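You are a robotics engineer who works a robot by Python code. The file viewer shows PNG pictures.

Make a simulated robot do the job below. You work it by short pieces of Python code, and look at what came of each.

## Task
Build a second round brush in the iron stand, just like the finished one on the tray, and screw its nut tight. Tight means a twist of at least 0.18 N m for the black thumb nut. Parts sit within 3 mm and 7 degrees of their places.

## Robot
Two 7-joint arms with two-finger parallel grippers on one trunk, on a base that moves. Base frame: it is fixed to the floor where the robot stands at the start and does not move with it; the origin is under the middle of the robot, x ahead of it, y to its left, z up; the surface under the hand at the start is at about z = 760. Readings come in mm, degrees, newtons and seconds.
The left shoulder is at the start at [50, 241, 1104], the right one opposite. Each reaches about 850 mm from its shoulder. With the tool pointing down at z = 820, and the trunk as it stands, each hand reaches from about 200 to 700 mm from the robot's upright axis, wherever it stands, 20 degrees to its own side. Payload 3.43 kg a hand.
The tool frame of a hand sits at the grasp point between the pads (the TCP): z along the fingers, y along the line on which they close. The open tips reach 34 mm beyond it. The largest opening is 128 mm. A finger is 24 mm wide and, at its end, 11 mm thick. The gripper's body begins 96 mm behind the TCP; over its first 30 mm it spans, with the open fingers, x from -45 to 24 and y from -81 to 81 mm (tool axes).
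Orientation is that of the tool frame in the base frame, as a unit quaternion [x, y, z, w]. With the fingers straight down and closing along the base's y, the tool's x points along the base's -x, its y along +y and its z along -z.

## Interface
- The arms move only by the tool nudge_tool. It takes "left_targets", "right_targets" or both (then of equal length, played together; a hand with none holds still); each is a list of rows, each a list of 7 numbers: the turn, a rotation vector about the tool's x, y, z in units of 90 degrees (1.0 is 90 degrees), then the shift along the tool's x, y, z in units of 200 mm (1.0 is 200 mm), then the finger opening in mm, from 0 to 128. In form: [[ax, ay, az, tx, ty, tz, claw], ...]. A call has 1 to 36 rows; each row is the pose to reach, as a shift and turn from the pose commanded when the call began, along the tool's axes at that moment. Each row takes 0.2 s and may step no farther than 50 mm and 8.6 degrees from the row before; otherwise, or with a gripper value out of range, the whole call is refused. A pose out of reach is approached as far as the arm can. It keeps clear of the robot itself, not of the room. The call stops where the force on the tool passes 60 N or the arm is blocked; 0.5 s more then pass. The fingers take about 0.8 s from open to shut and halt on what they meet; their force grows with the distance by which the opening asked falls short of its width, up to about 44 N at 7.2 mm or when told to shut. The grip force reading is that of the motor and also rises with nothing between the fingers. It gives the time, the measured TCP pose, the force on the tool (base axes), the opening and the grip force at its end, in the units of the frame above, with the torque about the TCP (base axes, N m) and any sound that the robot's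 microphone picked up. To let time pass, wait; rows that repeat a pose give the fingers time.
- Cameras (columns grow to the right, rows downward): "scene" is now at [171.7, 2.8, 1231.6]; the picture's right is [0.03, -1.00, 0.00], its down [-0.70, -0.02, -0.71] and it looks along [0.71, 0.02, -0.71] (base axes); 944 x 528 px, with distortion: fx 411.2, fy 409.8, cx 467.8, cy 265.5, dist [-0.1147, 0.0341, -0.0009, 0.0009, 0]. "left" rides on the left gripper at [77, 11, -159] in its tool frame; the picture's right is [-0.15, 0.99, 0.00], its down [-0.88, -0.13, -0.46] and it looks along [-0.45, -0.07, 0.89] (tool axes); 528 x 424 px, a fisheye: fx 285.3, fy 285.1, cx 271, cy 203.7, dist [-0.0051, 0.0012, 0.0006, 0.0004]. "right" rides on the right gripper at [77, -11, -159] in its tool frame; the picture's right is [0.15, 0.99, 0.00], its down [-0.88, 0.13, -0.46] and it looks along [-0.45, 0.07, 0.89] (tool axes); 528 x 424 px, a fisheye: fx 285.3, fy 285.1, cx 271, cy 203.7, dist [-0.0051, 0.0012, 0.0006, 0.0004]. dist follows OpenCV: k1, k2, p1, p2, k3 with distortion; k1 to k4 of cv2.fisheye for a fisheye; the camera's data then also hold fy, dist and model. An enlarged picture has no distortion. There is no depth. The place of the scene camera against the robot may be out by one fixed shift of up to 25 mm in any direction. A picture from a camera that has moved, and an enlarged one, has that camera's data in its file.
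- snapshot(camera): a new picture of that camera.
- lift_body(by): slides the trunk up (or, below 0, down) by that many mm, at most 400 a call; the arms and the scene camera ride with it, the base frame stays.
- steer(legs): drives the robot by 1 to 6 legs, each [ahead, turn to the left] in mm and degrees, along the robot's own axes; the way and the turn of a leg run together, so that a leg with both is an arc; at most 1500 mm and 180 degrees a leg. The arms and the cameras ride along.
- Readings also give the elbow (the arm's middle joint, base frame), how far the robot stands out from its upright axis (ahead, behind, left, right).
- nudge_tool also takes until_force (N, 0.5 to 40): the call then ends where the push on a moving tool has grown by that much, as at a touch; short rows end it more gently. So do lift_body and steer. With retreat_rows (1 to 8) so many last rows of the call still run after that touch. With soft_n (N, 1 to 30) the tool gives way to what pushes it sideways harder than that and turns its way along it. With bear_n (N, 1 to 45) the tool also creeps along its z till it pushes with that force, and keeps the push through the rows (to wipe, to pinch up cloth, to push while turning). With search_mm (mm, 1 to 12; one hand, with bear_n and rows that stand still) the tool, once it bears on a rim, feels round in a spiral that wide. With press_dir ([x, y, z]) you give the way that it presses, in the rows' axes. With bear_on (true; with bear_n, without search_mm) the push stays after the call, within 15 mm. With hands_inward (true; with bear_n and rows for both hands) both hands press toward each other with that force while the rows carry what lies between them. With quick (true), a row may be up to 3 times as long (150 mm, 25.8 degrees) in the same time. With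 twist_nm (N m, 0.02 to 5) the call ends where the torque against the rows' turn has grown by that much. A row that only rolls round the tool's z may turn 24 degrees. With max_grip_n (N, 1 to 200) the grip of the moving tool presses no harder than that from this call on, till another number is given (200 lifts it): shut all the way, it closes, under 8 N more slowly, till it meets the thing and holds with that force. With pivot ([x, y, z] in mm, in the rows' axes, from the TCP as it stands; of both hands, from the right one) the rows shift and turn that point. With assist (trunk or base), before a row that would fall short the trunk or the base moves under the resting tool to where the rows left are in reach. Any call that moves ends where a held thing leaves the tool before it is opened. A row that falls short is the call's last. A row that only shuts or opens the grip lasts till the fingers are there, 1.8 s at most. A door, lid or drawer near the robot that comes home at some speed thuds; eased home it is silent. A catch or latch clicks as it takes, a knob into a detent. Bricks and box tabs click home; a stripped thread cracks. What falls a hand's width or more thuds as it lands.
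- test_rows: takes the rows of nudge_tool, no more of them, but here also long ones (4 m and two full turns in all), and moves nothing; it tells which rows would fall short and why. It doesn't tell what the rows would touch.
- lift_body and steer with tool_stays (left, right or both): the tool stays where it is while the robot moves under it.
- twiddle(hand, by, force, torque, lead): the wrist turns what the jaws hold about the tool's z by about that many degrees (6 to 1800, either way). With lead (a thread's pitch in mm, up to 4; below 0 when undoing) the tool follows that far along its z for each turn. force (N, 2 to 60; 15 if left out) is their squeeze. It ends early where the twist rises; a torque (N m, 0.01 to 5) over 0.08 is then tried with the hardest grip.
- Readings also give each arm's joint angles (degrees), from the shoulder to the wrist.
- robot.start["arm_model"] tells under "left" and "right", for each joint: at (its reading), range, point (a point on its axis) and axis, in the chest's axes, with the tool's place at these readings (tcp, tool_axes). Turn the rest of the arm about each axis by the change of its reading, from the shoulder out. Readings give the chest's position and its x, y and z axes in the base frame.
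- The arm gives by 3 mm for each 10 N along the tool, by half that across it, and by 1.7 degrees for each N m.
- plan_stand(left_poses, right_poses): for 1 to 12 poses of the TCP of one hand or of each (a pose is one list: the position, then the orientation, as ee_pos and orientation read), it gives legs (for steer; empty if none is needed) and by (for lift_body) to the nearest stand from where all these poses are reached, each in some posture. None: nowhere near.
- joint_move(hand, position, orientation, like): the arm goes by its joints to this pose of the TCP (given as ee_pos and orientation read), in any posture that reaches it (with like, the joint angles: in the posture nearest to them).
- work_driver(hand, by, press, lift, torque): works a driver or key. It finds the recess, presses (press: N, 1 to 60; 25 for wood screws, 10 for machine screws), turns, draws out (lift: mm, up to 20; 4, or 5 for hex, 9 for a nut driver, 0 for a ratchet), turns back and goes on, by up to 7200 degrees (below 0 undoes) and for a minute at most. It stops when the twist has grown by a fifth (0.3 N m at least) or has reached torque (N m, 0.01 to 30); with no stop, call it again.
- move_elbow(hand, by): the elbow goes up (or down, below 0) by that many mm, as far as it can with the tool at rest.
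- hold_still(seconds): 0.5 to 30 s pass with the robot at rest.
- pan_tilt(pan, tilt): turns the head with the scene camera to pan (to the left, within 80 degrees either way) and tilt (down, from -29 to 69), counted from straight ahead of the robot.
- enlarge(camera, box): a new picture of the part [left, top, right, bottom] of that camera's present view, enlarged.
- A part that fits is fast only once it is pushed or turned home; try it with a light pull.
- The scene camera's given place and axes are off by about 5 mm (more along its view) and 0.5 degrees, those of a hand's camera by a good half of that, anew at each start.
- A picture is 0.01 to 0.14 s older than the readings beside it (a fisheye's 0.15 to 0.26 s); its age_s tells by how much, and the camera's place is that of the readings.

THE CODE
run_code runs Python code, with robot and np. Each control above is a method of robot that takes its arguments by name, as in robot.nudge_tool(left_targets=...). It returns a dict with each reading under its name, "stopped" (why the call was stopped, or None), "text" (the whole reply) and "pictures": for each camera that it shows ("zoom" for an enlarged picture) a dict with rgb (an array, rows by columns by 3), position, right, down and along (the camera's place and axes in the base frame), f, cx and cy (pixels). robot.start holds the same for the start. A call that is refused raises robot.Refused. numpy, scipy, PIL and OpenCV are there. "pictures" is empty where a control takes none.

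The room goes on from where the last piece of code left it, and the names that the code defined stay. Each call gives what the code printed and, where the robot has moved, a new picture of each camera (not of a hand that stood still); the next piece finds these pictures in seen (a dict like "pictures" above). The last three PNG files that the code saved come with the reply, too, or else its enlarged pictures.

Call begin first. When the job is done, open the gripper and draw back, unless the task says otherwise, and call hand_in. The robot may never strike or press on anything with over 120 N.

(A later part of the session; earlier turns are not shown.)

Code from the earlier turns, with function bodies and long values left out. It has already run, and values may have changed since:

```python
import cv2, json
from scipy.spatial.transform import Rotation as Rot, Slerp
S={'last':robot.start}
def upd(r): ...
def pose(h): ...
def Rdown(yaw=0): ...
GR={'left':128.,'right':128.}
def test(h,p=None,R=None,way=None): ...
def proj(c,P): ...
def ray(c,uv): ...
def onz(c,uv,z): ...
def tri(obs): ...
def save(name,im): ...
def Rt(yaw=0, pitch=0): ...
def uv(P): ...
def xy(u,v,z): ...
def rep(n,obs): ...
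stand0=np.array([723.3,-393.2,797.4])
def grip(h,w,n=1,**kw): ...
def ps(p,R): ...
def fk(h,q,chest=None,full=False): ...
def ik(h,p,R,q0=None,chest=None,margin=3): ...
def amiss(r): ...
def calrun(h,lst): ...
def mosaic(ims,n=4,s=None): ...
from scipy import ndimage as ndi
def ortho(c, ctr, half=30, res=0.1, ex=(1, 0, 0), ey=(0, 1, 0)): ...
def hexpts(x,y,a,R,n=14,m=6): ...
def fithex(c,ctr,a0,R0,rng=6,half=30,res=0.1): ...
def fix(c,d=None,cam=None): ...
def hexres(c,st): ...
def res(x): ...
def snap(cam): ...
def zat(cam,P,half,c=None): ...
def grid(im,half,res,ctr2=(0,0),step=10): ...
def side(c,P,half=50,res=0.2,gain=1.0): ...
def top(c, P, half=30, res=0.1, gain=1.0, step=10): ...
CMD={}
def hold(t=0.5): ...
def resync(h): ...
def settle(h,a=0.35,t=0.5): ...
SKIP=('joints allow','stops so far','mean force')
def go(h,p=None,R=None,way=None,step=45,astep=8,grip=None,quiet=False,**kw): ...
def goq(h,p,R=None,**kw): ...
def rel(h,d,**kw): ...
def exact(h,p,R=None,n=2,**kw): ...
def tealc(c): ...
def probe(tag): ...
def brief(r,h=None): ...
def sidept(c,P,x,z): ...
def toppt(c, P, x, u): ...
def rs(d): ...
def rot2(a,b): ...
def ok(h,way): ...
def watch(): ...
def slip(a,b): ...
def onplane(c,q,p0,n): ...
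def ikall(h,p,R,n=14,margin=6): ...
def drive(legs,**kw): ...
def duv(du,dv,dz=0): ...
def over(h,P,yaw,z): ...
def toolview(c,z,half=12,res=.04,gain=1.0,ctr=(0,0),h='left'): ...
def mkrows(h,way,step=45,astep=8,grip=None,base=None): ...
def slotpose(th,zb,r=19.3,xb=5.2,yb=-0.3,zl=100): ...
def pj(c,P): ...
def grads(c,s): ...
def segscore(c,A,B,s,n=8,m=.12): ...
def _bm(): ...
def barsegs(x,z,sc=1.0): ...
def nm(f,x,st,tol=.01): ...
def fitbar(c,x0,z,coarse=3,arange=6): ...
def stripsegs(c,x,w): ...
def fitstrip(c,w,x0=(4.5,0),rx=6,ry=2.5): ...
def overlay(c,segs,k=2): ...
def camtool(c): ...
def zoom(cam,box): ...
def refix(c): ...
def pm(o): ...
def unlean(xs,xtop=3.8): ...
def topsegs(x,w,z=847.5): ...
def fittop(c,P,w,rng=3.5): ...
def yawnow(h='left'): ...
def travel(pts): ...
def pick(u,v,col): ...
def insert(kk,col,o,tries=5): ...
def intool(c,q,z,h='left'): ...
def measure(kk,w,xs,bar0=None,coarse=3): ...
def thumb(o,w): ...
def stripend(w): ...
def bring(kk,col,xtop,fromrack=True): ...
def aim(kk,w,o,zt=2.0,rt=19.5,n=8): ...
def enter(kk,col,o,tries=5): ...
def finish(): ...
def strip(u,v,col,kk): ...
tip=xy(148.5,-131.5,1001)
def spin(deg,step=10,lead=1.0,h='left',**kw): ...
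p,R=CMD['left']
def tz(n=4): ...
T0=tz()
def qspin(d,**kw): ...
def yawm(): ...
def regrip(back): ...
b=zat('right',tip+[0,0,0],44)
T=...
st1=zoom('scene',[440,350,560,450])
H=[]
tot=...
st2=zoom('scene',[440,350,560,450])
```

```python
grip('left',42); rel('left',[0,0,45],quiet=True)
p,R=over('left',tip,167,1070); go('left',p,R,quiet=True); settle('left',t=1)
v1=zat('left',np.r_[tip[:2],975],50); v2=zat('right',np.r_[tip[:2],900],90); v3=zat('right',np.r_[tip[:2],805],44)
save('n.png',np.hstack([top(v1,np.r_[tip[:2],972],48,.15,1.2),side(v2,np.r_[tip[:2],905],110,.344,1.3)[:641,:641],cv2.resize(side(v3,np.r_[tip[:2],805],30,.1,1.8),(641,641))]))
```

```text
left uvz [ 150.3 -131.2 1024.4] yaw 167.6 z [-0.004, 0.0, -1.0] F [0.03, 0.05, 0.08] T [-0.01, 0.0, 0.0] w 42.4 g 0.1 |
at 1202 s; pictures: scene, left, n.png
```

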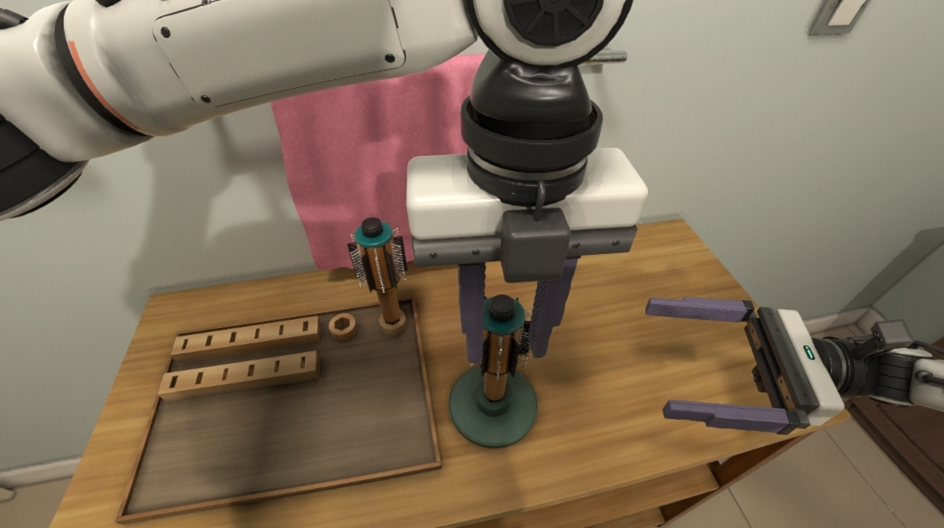

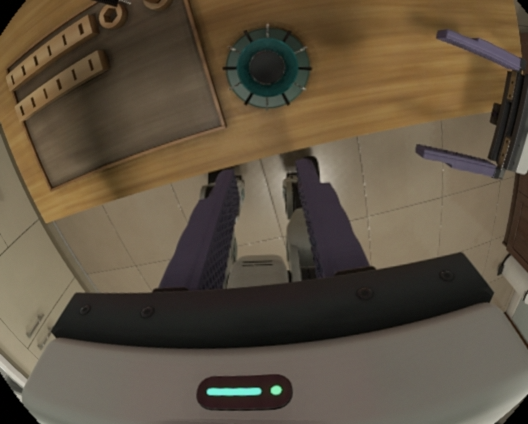

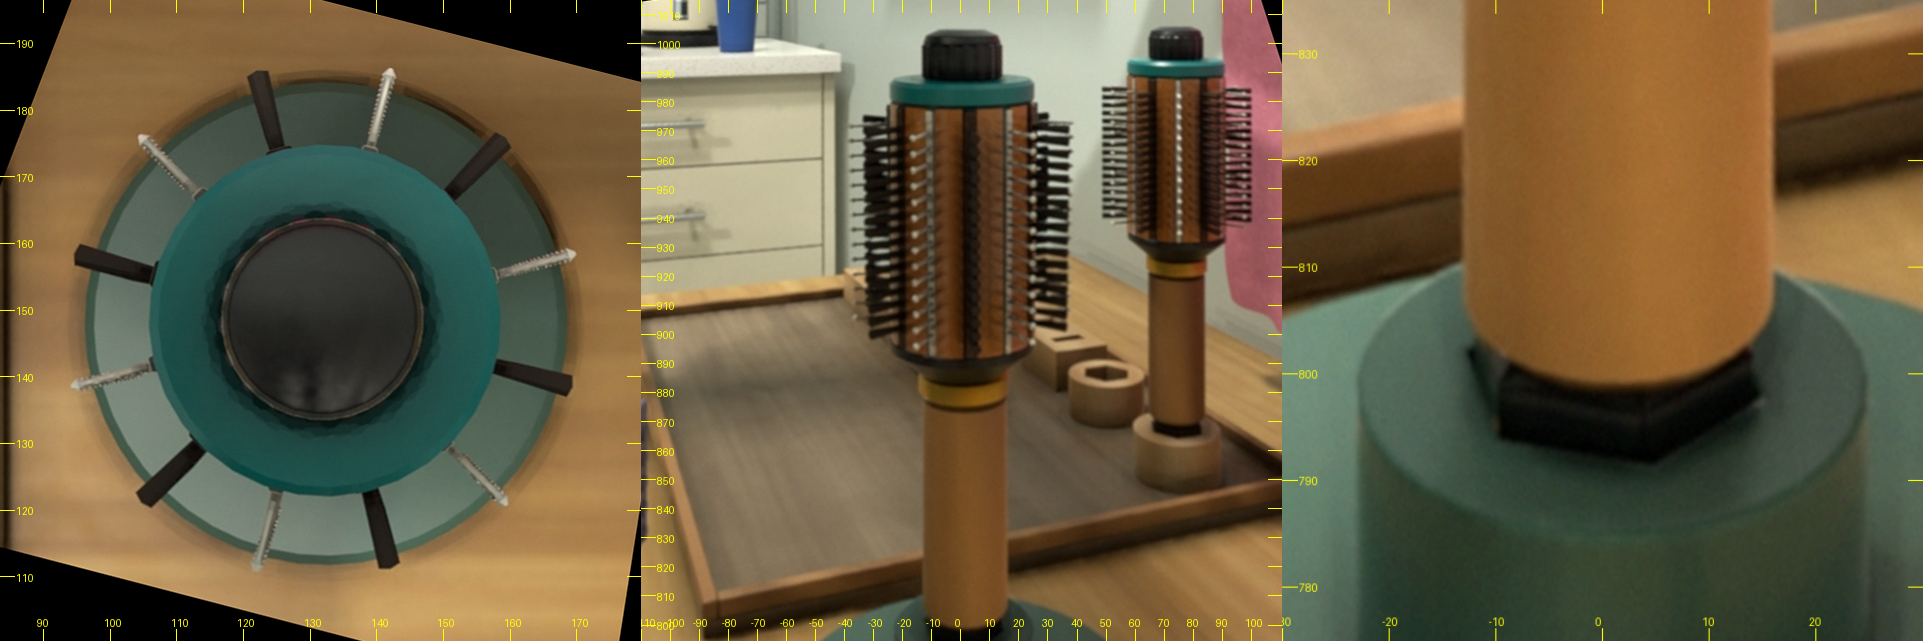

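```python
def brushangle(c,P):
    o=ortho(c,np.r_[P[:2],972],48,.15).astype(float); n=o.shape[0]
    teal=(o[...,1]-o[...,0]>35); yy,xx=np.nonzero(ndi.binary_fill_holes(ndi.binary_opening(teal,iterations=3))); cx,cy=xx.mean(),yy.mean()
    A=np.arange(0,360,.25); rr=np.arange(29,36,.3)/.15
    V=ndi.map_coordinates(o.min(2),[cy-np.outer(np.sin(np.radians(A)),rr),cx+np.outer(np.cos(np.radians(A)),rr)],order=1).mean(1)
    f=V.reshape(6,-1).mean(0); f=ndi.gaussian_filter1d(f,3,mode='wrap')
    return A[np.argmax(f)],A[np.argmin(ndi.gaussian_filter1d(f,8,mode='wrap'))],np.r_[P[:2]]+[(cx-(n-1)/2)*.15,-(cy-(n-1)/2)*.15]
w_,b_,ctr=brushangle(v1,tip); print(w_,b_,uv(np.r_[ctr,0]))
RB=Rt(218,0)
go('left',np.r_[ctr,1060],RB,grip=64,quiet=True)
r=exact('left',np.r_[ctr,1010.5],RB,step=4,until_force=3); print(settle('left'))
b=zat('right',tip-[0,0,20],44); save('n.png',side(b,tip-[0,0,20],40,.12,1.3))
```

```text
38.0 8.0 [ 148.52 -132.27    0.  ]
(array([-0.16,  0.31, -0.8 ]), array([-0.  , -0.  , -0.19]))
at 1209 s; pictures: scene, left, n.png
```

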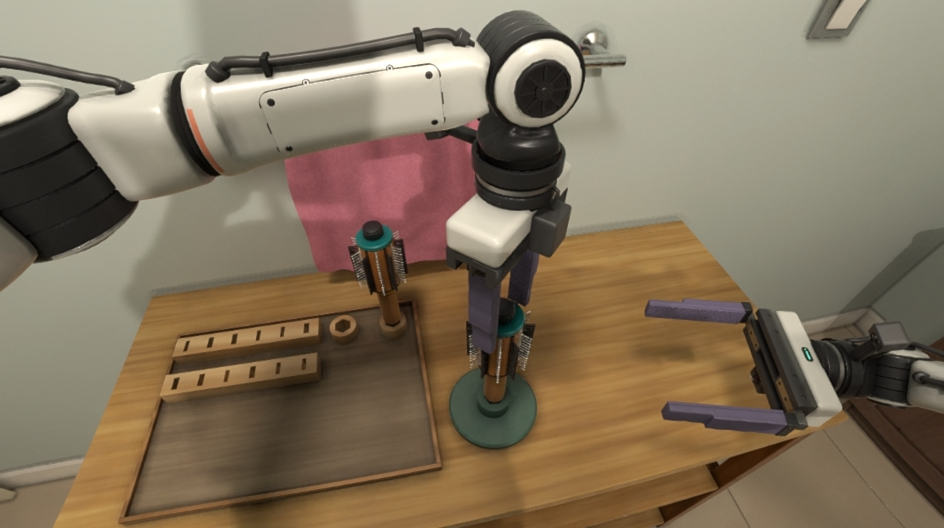

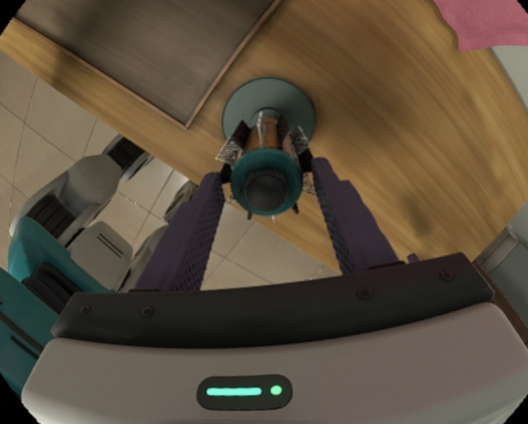

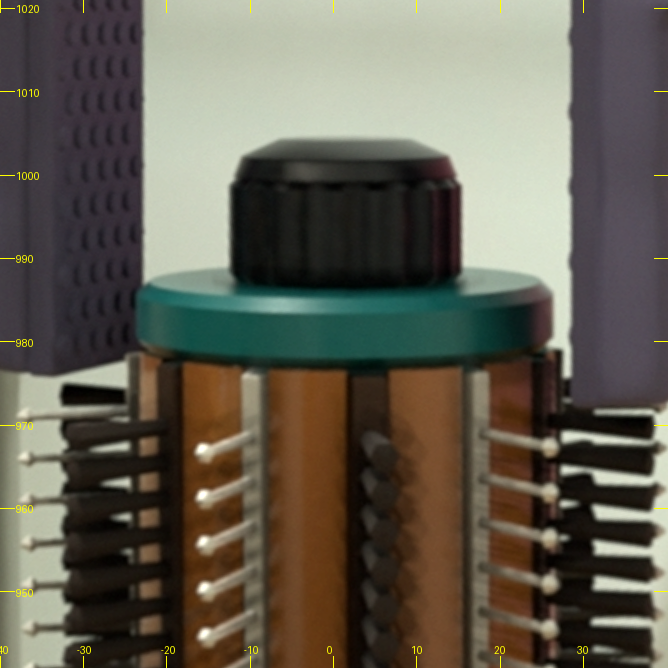

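```python
print(pose('left'),CMD['left'],GR, tip, stand0)
```

```text
(array([ 509.3, -195.5, 1009.7]), Rotation.from_matrix(array([[ 0.79,  0.61,  0.  ],
                            [ 0.61, -0.79,  0.  ],
                            [ 0.  ,  0.  , -1.  ]]))) (array([ 509.4 , -195.7 , 1010.22]), Rotation.from_matrix(array([[ 0.79,  0.61, -0.  ],
                            [ 0.61, -0.79,  0.  ],
                            [ 0.  , -0.  , -1.  ]]))) {'left': 64, 'right': 128} [ 509.53 -195.05 1001.  ] [ 723.3 -393.2  797.4]
at 1209 s; pictures: none, as the robot has not moved
```

```python
hold(.5)
a=snap('right'); b=snap('left')
v=zat('right',np.r_[tip[:2],985],60)
save('pre_turn.png',v['rgb'])
print(tz(2))
```

```text
[-0.01 -0.01 -0.04]
at 1211 s; pictures: scene, pre_turn.png
```

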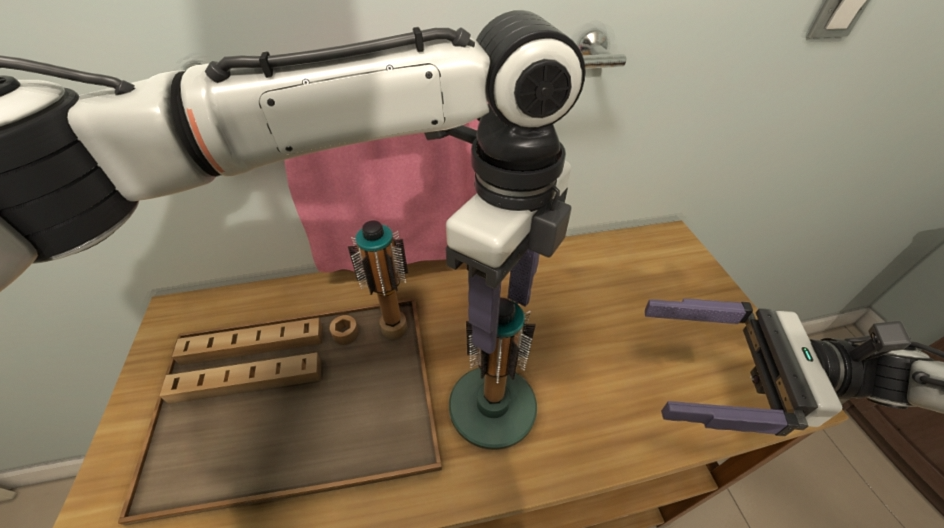

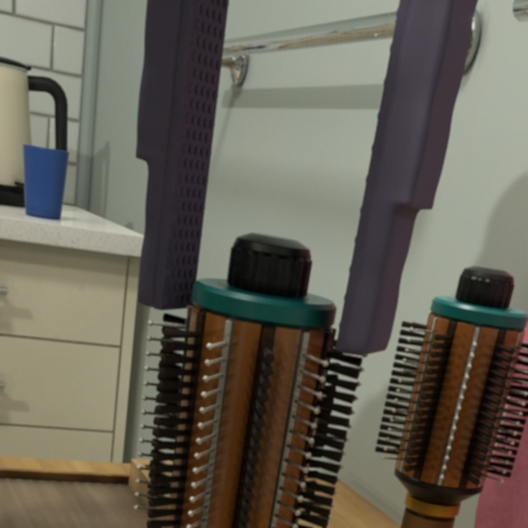

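```python
grip('left',0,n=2)
print(tz(2), yawm())
r=spin(17,step=1.5,lead=0,twist_nm=0.6)
print(r['text'][:400])
print(tz(2), yawm())
hold(.5)
v=zat('right',np.r_[tip[:2],985],60)
save('post_turn.png',v['rgb'])
```

```text
left uvz [ 148.3 -132.  1009.6] yaw -142.2 z [0.0, 0.0, -1.0] F [-0.16, 0.03, -0.08] T [-0.01, -0.03, 0.01] w 48.8 g 43.9 |  
[0.01 0.   0.  ] 217.812121994433
left uvz [ 149.1 -131.3 1010.7] yaw -158.3 z [0.0, -0.002, -1.0] F [-0.6, 0.4, 0.1] T [0.09, -0.07, 0.34] w 48.8 g 43.8 |  
t: 1216.8
left_ee_pos: [510.1, -194.9, 1010.7]
left_orientation: [0.982, 0.188, 0.0, 0.001]
left_force: [-0.6, 0.4, 0.1]
left_ft_torque: [0.09, -0.07, 0.34]
left_width: 48.8
left_grip_force: 43.8
left_joint angles: [88.7, 4.7, -86.0, 81.9, 88.2, -93.7, -62.3]
left_elbow: [521.3, 103.1, 1226.1]
right_ee_pos: [417.2, -389.7, 939.1]
right_orientation: [0.611, 0.377, 0.594, -0.363]
right_force: [1.0, 
[0.01 0.06 0.17] 201.3167230044097
at 1218 s; pictures: scene, left, post_turn.png
```

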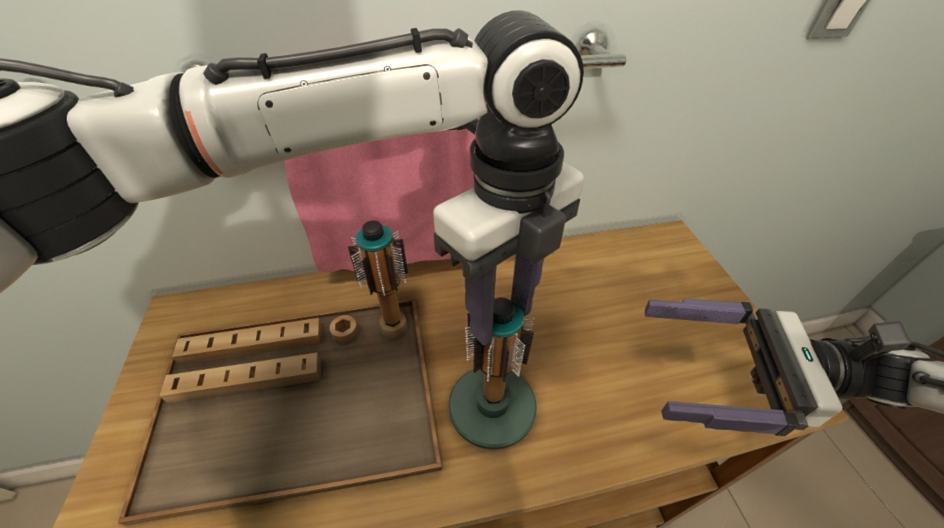

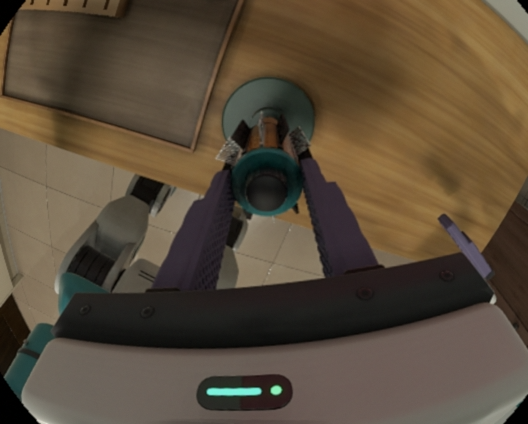

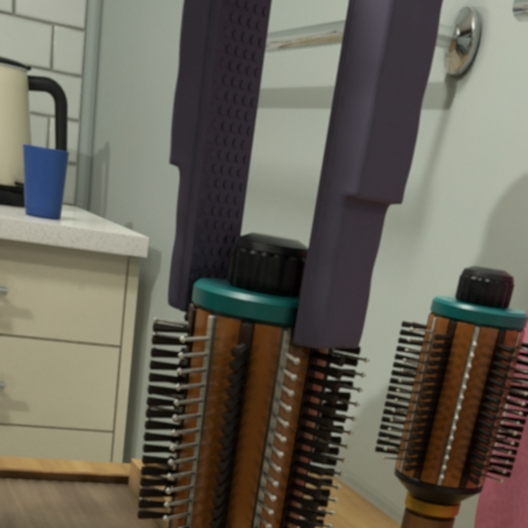

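```python
grip('left',64)
rel('left',[0,0,40],quiet=True)
p,R=over('left',tip,167,1070)
if ok('left',[(p,R)]):
    go('left',p,R); hold(1)
    v=zat('left',np.r_[tip[:2],975],50)
    print(brushangle(v,tip))
    save('ang2.png',v['rgb'])
v2=zat('right',np.r_[tip[:2],890],125); save('side2.png',v2['rgb'])
```

```text
left uvz [ 149.1 -131.4 1010.6] yaw -158.8 z [0.0, 0.0, -1.0] F [-0.39, -0.09, -0.04] T [-0.02, 0.01, -0.02] w 63.5 g 0.1 |  
left uvz [  72.2 -111.8 1070.6] yaw 167.0 z [0.006, 0.001, -1.0] F [0.3, -0.1, 0.1] T [0.01, 0.0, 0.0] w 63.5 g 0.0 |  
(np.float64(32.75), np.float64(42.0), array([ 507.2 , -199.08]))
at 1222 s; pictures: scene, left, ang2.png, side2.png
```

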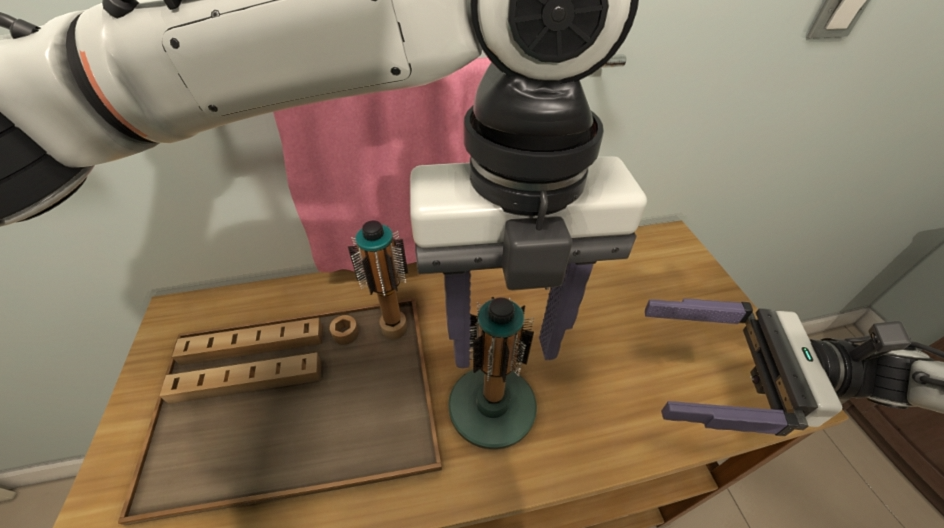

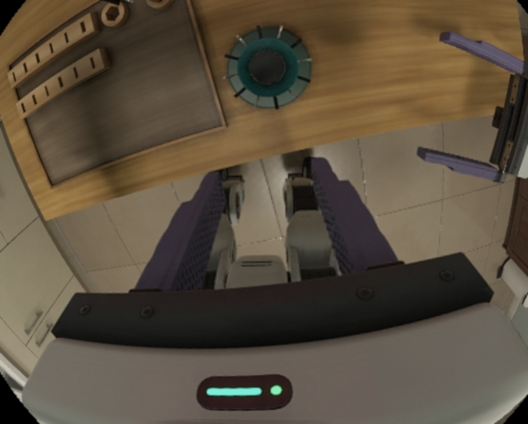

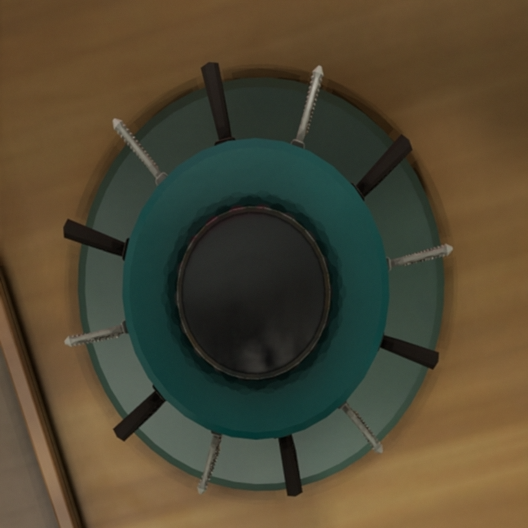

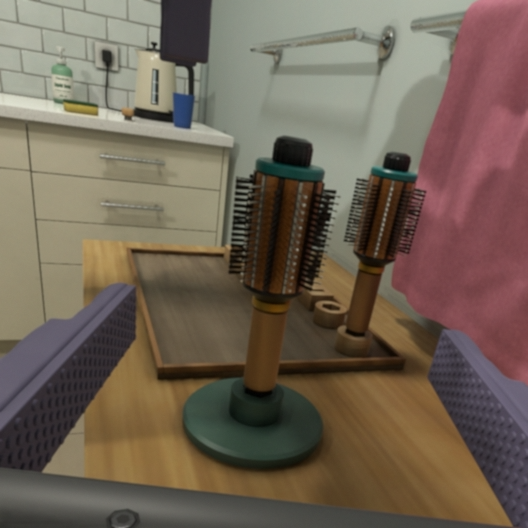

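```python
o=ortho(v,np.r_[tip[:2],972],48,.15)
save('ortho2.png',np.clip(o.astype(float)*1.4,0,255).astype(np.uint8))
print(o.shape, v['position'])
```

```text
(641, 641, 3) [ 507.72 -195.2  1224.66]
at 1222 s; pictures: ortho2.png
```

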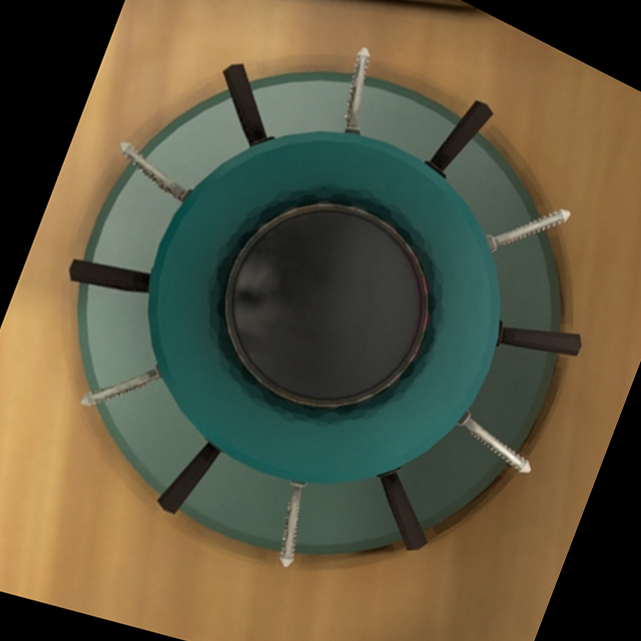

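```python
cN=xy(148.5,-132.0,1024.3)
RN=Rt(218,0)
way=[(np.r_[cN[:2],1070],RN),(cN,RN)]
GR['left']=42
if ok('left',way):
    go('left',way=way[:1],grip=42); exact('left',np.r_[cN[:2],1048],RN); settle('left'); exact('left',cN,RN); hold(.5)
    print(pose('left')[0], uv(pose('left')[0]))
    v=zat('right',np.r_[tip[:2],995],45); save('nut_pre.png',v['rgb'])
```

```text
left uvz [ 147.5 -131.3 1069.3] yaw -141.6 z [0.001, 0.003, -1.0] F [-0.4, 0.1, 0.0] T [-0.03, 0.0, 0.01] w 41.5 g 0.0 |  
[ 509.3 -195.9 1023.7] [ 148.38 -132.37 1023.7 ]
at 1229 s; pictures: scene, left, nut_pre.png
```

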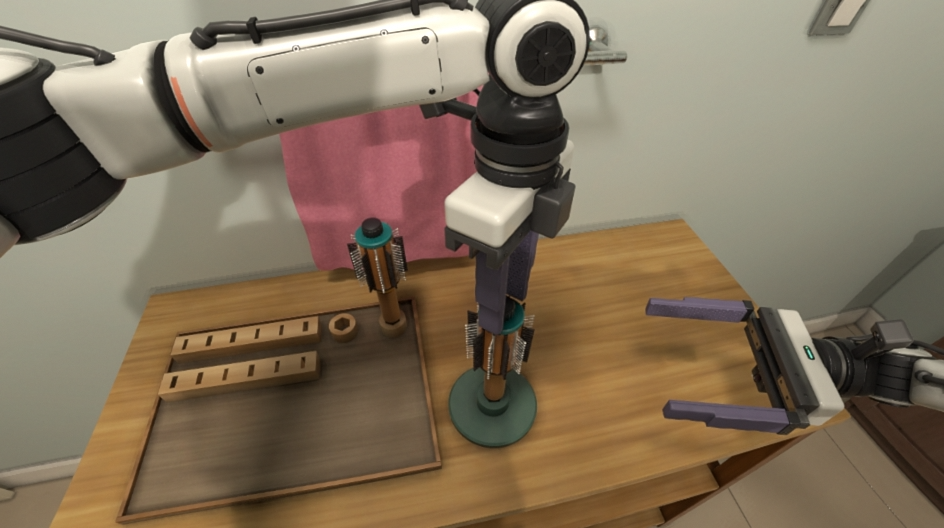

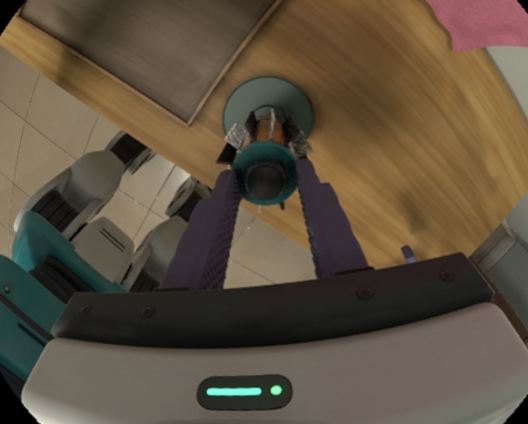

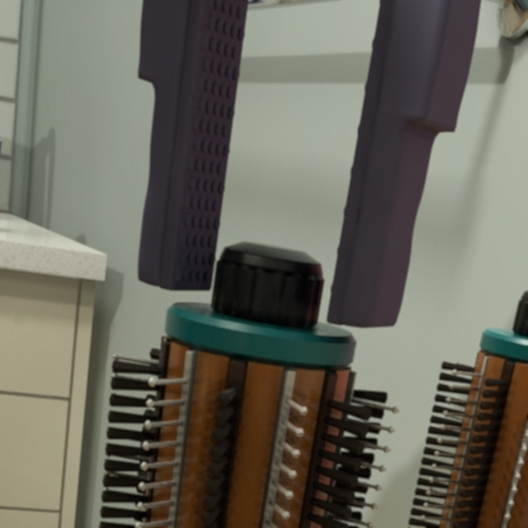

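```python
grip('left',0,n=2)
t0=tz(3); print(t0,yawm())
for k in range(4):
    r=spin(5,step=.5,lead=1.0,twist_nm=0.42)
    print('  ->',yawm(), r['stopped'])
    if r['stopped']: break
print(tz(2))
```

```text
left uvz [ 148.2 -132.4 1023.7] yaw -141.8 z [-0.001, -0.003, -1.0] F [0.14, -0.18, 0.15] T [0.0, 0.02, -0.01] w 27.0 g 43.8 |  
[ 0.01 -0.03 -0.  ] 218.17456294524052
left uvz [ 148.6 -132.8 1024.3] yaw -146.8 z [-0.004, -0.001, -1.0] F [-1.1, -0.9, 0.4] T [-0.03, -0.02, 0.13] w 27.0 g 44.0 |  
  -> 213.2446665777958 None
left uvz [ 149.4 -132.8 1024.8] yaw -151.3 z [-0.005, -0.003, -1.0] F [-1.0, 1.1, -2.1] T [-0.06, -0.02, 0.22] w 27.0 g 43.5 |  
  -> 208.71165126333315 None
left uvz [ 149.7 -133.1 1025. ] yaw -156.1 z [-0.007, 0.003, -1.0] F [-0.5, 0.6, 0.0] T [-0.01, 0.01, 0.2] w 27.0 g 44.4 |  
  -> 203.90054937760115 None
left uvz [ 149.4 -133.1 1025. ] yaw -161.5 z [-0.004, 0.001, -1.0] F [0.1, 0.6, 0.7] T [0.01, 0.0, 0.25] w 27.0 g 43.4 |  
  -> 198.5287760690023 None
[-0.01  0.03  0.15]
at 1242 s; pictures: scene, left
```

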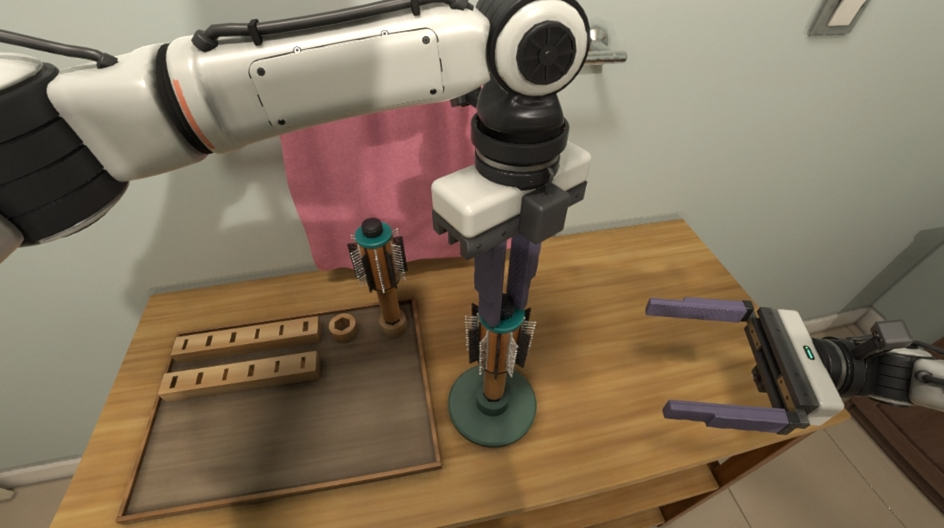

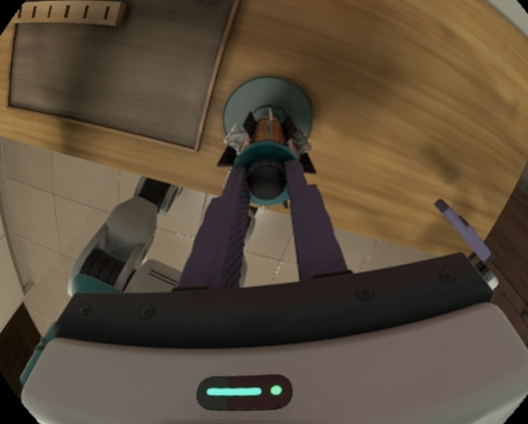

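```python
tr=tz(4); print(tr)
tr=tz(2); print(tr)
r=spin(18,step=1,lead=1.0,twist_nm=float(0.31-tr[2]))
print('  ->',yawm(), r['stopped'], r['text'][-300:])
```

```text
[-0.01  0.02  0.09]
[-0.01  0.03  0.06]
left uvz [ 148.9 -131.6 1025.5] yaw -179.7 z [-0.004, 0.006, -1.0] F [-0.4, 1.7, 0.4] T [0.08, 0.01, 0.14] w 26.6 g 42.2 |  
  -> 180.34308783033356 None ]
trunk travel left (down, up): [-399.0, 2.0]
robot x, y, heading: [102.9, -15.9, -18.8]
stands out: [546.0, 280.0, 301.0, 575.0]
chest position: [100.5, -12.6, 1228.0]
chest axes: [[0.9464, -0.3231, -0.0001], [0.3231, 0.9464, -0.0001], [0.0002, 0.0, 1.0]]
head pan, tilt: [0.1, 45.0]
stops so far: 1
at 1251 s; pictures: scene, left
```

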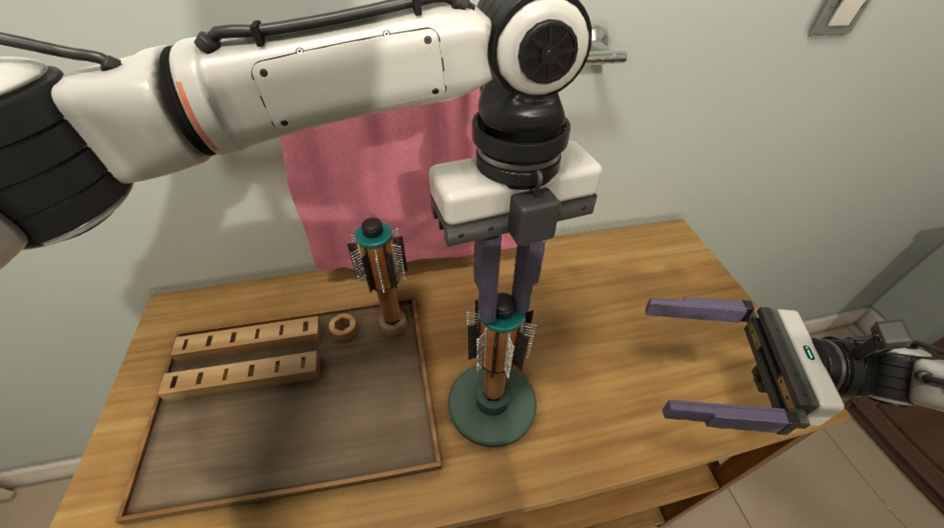

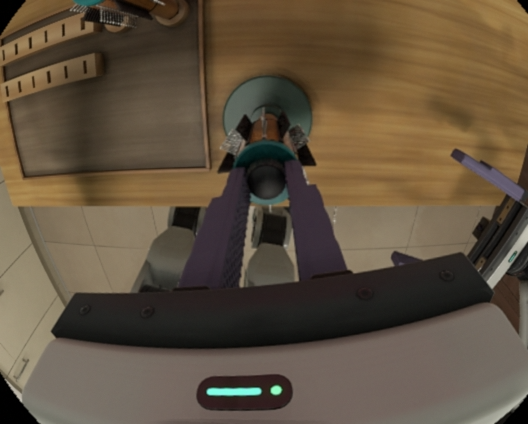

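```python
hold(.5)
def bright(img,g=0.45):
    return (255*(img.astype(float)/255)**g).astype(np.uint8)
vl=zat('left',np.r_[tip[:2],1000],24)
vr=zat('right',np.r_[tip[:2],995],28)
save('nutl.png',bright(vl['rgb'])); save('nutr.png',bright(vr['rgb']))
print(robot.start['arm_model']['left'] if isinstance(robot.start['arm_model']['left'],list) else {k:v for k,v in robot.start['arm_model']['left'].items()})
print(hold()['left_joint angles'])
```

```text
{'at': [115.27, 25.84, -83.74, 89.97, -66.43, 106.44, -111.11], 'range': [[-66.0, 170.0], [-23.0, 147.0], [-147.0, 147.0], [2.0, 144.0], [-164.0, 164.0], [-115.0, 115.0], [-172.0, 172.0]], 'point': [[50.0, 176.7, 0.0], [50.0, 241.1, 0.0], [125.7, 281.7, 35.7], [309.2, 358.4, 124.8], [358.7, 281.2, 159.7], [429.2, 98.8, 217.6], [429.2, 98.8, 162.6]], 'axis': [[0.0, -1.0, 0.0], [-0.4269, 0.0, 0.9043], [-0.8139, -0.4359, -0.3842], [0.4673, -0.0982, -0.8786], [-0.3456, 0.8944, -0.2838], [0.9327, 0.3607, 0.0008], [-0.001, 0.0005, 1.0]], 'slides': [False, False, False, False, False, False, False], 'tcp': [429.4, 98.7, -18.4], 'tool_axes': [[-1.0, -0.0006, -0.001], [-0.0006, 1.0, -0.0005], [0.001, -0.0005, -1.0]]}
[90.9, 4.1, -85.0, 80.7, 90.4, -95.4, -84.1]
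at 1252 s; pictures: scene, nutl.png, nutr.png
```

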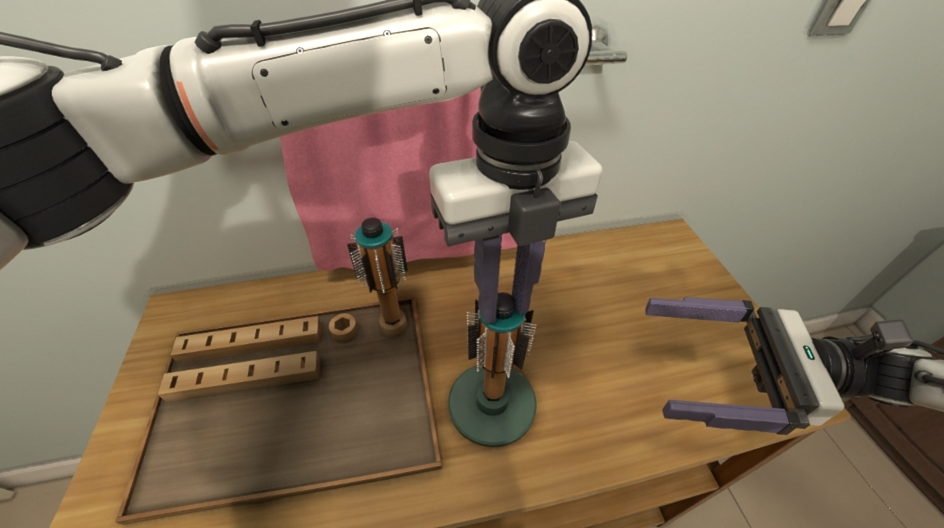

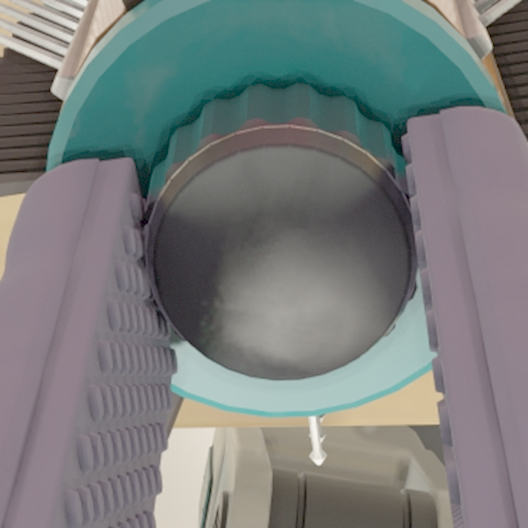

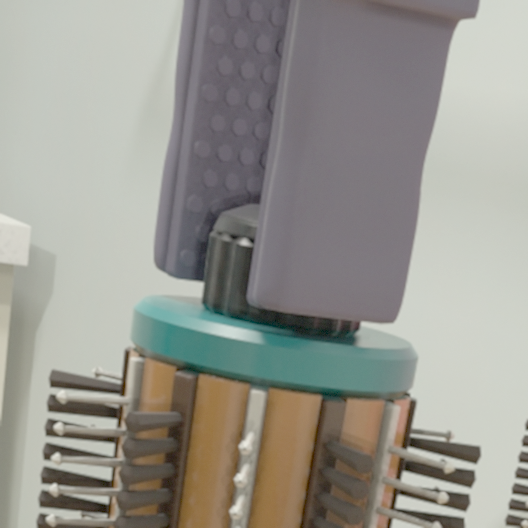

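```python
grip('left',42)
RN=Rt(255,0); cN=xy(148.5,-132.0,1023.3)
go('left',cN,RN,astep=8,quiet=True); settle('left'); exact('left',cN,RN); hold(.5)
grip('left',0,n=2); hold(.6)
L=[];Rr=[]
def rec():
    hold(.5)
    vl=zat('left',np.r_[tip[:2],1000],20); vr=zat('right',np.r_[tip[:2],993],26)
    L.append(vl); Rr.append(vr)
rec(); print(yawm())
for k in range(3):
    r=spin(6,step=1.5,lead=1.0,twist_nm=0.40); print('  ->',yawm(), r['stopped']); rec()
    if r['stopped']: break
save('nutl2.png',np.vstack([np.hstack([bright(x['rgb']) for x in L[:2]]),np.hstack([bright(x['rgb']) for x in L[2:4]])]))
save('nutr2.png',np.vstack([bright(x['rgb'])[160:400] for x in Rr]))
```

```text
left uvz [ 149.  -131.7 1025.9] yaw -179.8 z [0.002, -0.002, -1.0] F [0.03, 0.87, -1.47] T [0.02, 0.05, 0.02] w 42.4 g 0.1 |  
left uvz [ 149.2 -131.8 1023.7] yaw -105.0 z [-0.004, 0.002, -1.0] F [0.08, 0.35, 0.0] T [0.0, 0.06, 0.01] w 25.9 g 43.7 |  
255.0464507230876
left uvz [ 149.4 -132.2 1023.7] yaw -110.5 z [-0.007, 0.003, -1.0] F [-0.5, -1.2, -0.4] T [0.08, 0.01, 0.36] w 25.3 g 44.4 |  
  -> 249.47727780639138 None
left uvz [ 148.8 -132.2 1023.7] yaw -116.4 z [-0.003, 0.005, -1.0] F [-0.7, -0.3, 0.3] T [-0.02, -0.08, 0.44] w 25.3 g 43.8 |  
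  -> 243.59828742052133 None
left uvz [ 148.9 -131.9 1023.7] yaw -122.3 z [-0.006, 0.003, -1.0] F [0.1, -0.7, -0.2] T [0.0, -0.05, 0.39] w 25.6 g 44.5 |  
  -> 237.74191117820754 None
at 1265 s; pictures: scene, left, nutl2.png, nutr2.png
```

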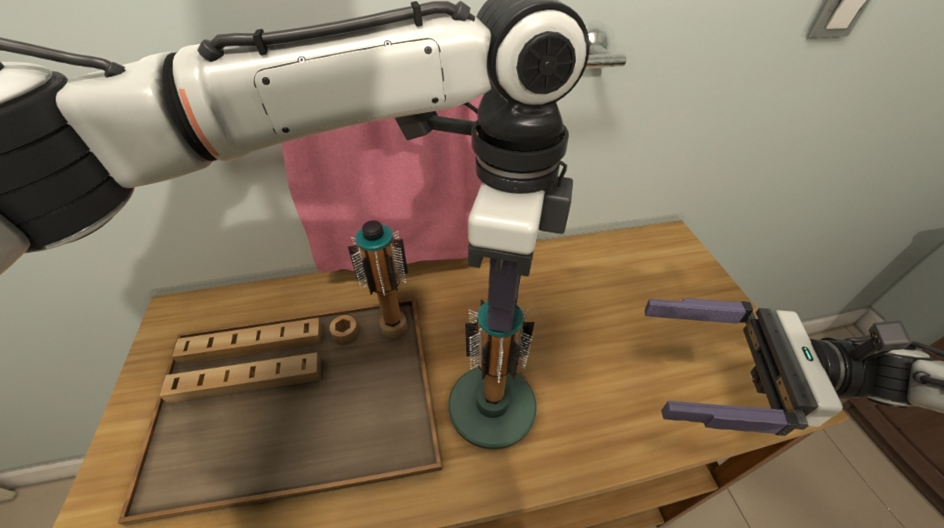

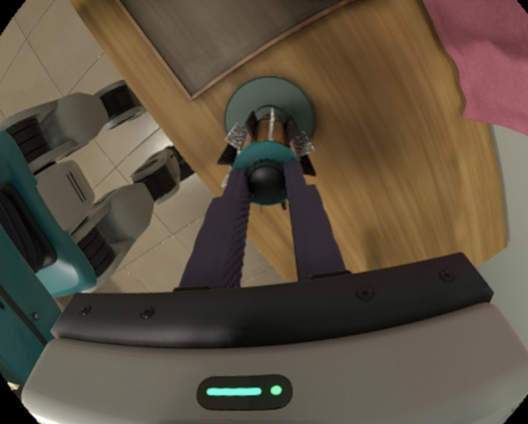

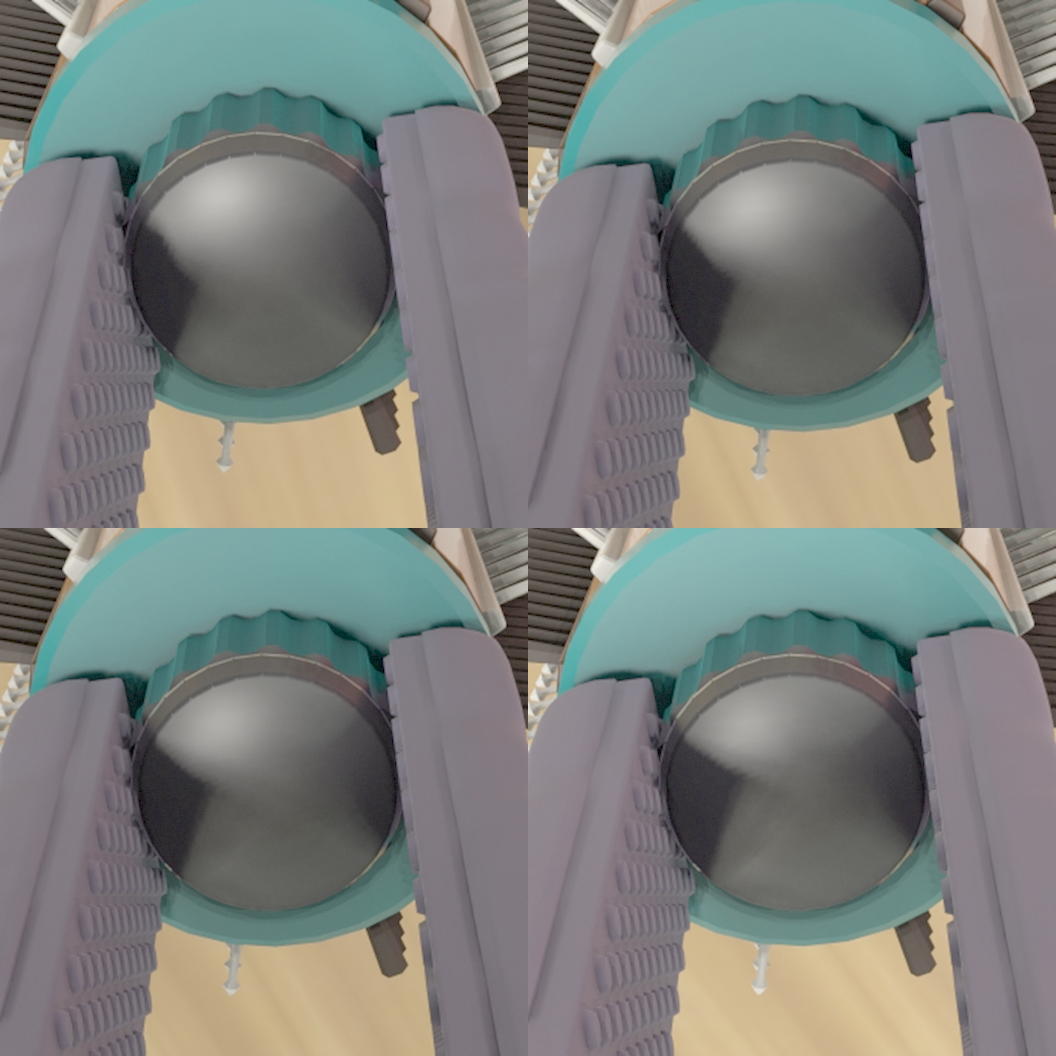

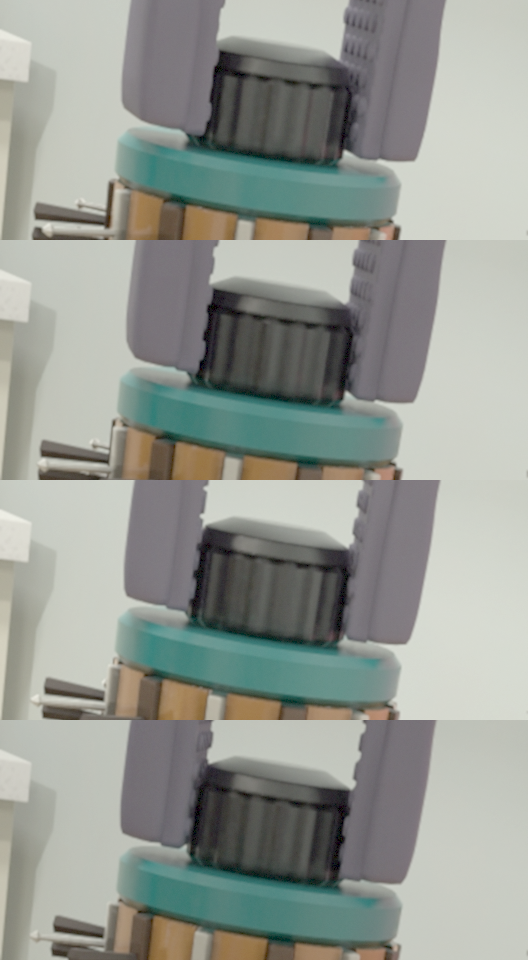

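```python
print(tz(2))
grip('left',42); rel('left',[0,0,45],quiet=True); hold(.6)
vr=zat('right',np.r_[tip[:2],800],32)
save('sock1.png',bright(vr['rgb'],.6))
vs=zat('scene',np.r_[tip[:2],800],40)
save('sock2.png',bright(vs['rgb'],.6))
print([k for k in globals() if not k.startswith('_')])
```

```text
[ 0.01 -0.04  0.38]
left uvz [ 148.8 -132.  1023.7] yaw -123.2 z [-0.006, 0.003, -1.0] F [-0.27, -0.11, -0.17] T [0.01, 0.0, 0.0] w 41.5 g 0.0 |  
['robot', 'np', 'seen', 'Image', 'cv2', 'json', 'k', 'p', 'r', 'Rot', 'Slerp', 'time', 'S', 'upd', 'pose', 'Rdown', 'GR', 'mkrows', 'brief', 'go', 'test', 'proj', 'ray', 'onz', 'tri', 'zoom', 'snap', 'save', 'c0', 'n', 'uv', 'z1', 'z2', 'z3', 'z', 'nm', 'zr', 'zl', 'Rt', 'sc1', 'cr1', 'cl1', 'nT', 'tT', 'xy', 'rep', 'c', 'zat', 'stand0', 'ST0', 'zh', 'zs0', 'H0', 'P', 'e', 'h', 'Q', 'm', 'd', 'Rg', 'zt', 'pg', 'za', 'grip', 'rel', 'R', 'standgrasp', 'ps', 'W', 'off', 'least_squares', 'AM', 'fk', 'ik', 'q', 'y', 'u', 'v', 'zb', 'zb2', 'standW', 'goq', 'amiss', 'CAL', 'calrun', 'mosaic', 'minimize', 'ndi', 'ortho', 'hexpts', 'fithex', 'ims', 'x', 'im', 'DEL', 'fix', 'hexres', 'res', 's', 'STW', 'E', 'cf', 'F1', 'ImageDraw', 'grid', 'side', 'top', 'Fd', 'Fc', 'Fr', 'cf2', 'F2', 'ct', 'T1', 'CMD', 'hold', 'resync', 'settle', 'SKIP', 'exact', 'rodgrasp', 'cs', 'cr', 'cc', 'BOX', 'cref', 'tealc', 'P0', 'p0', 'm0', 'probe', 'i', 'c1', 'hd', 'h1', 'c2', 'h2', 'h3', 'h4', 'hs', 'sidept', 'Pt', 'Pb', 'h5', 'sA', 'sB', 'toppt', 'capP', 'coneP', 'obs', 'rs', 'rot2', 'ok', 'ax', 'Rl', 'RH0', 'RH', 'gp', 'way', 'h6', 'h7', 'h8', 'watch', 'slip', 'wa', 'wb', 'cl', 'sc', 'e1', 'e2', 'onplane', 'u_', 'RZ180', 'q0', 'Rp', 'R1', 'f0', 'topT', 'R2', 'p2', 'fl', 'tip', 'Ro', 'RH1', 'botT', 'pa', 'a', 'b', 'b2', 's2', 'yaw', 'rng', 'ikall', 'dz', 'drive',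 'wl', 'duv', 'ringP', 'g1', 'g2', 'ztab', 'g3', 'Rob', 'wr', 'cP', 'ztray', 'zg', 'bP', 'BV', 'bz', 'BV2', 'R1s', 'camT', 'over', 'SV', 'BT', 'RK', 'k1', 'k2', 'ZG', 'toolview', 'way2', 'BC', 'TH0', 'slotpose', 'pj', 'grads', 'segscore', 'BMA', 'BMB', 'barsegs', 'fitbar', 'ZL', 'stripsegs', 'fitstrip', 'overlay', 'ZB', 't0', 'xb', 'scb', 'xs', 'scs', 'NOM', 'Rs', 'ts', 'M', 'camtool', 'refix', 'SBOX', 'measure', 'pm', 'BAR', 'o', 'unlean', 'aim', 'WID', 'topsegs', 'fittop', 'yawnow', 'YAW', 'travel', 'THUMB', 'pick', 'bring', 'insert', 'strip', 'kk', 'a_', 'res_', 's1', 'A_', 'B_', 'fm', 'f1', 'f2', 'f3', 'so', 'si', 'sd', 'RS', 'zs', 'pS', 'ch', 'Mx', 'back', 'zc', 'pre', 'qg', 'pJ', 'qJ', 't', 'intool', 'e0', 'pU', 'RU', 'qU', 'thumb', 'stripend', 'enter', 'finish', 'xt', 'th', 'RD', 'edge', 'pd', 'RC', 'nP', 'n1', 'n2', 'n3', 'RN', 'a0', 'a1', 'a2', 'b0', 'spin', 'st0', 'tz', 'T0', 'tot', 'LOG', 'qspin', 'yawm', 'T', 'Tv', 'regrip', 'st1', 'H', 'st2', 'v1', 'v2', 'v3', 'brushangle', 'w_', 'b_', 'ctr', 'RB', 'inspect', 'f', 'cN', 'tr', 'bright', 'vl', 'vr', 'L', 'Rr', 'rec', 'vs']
at 1268 s; pictures: scene, left, sock1.png, sock2.png
```

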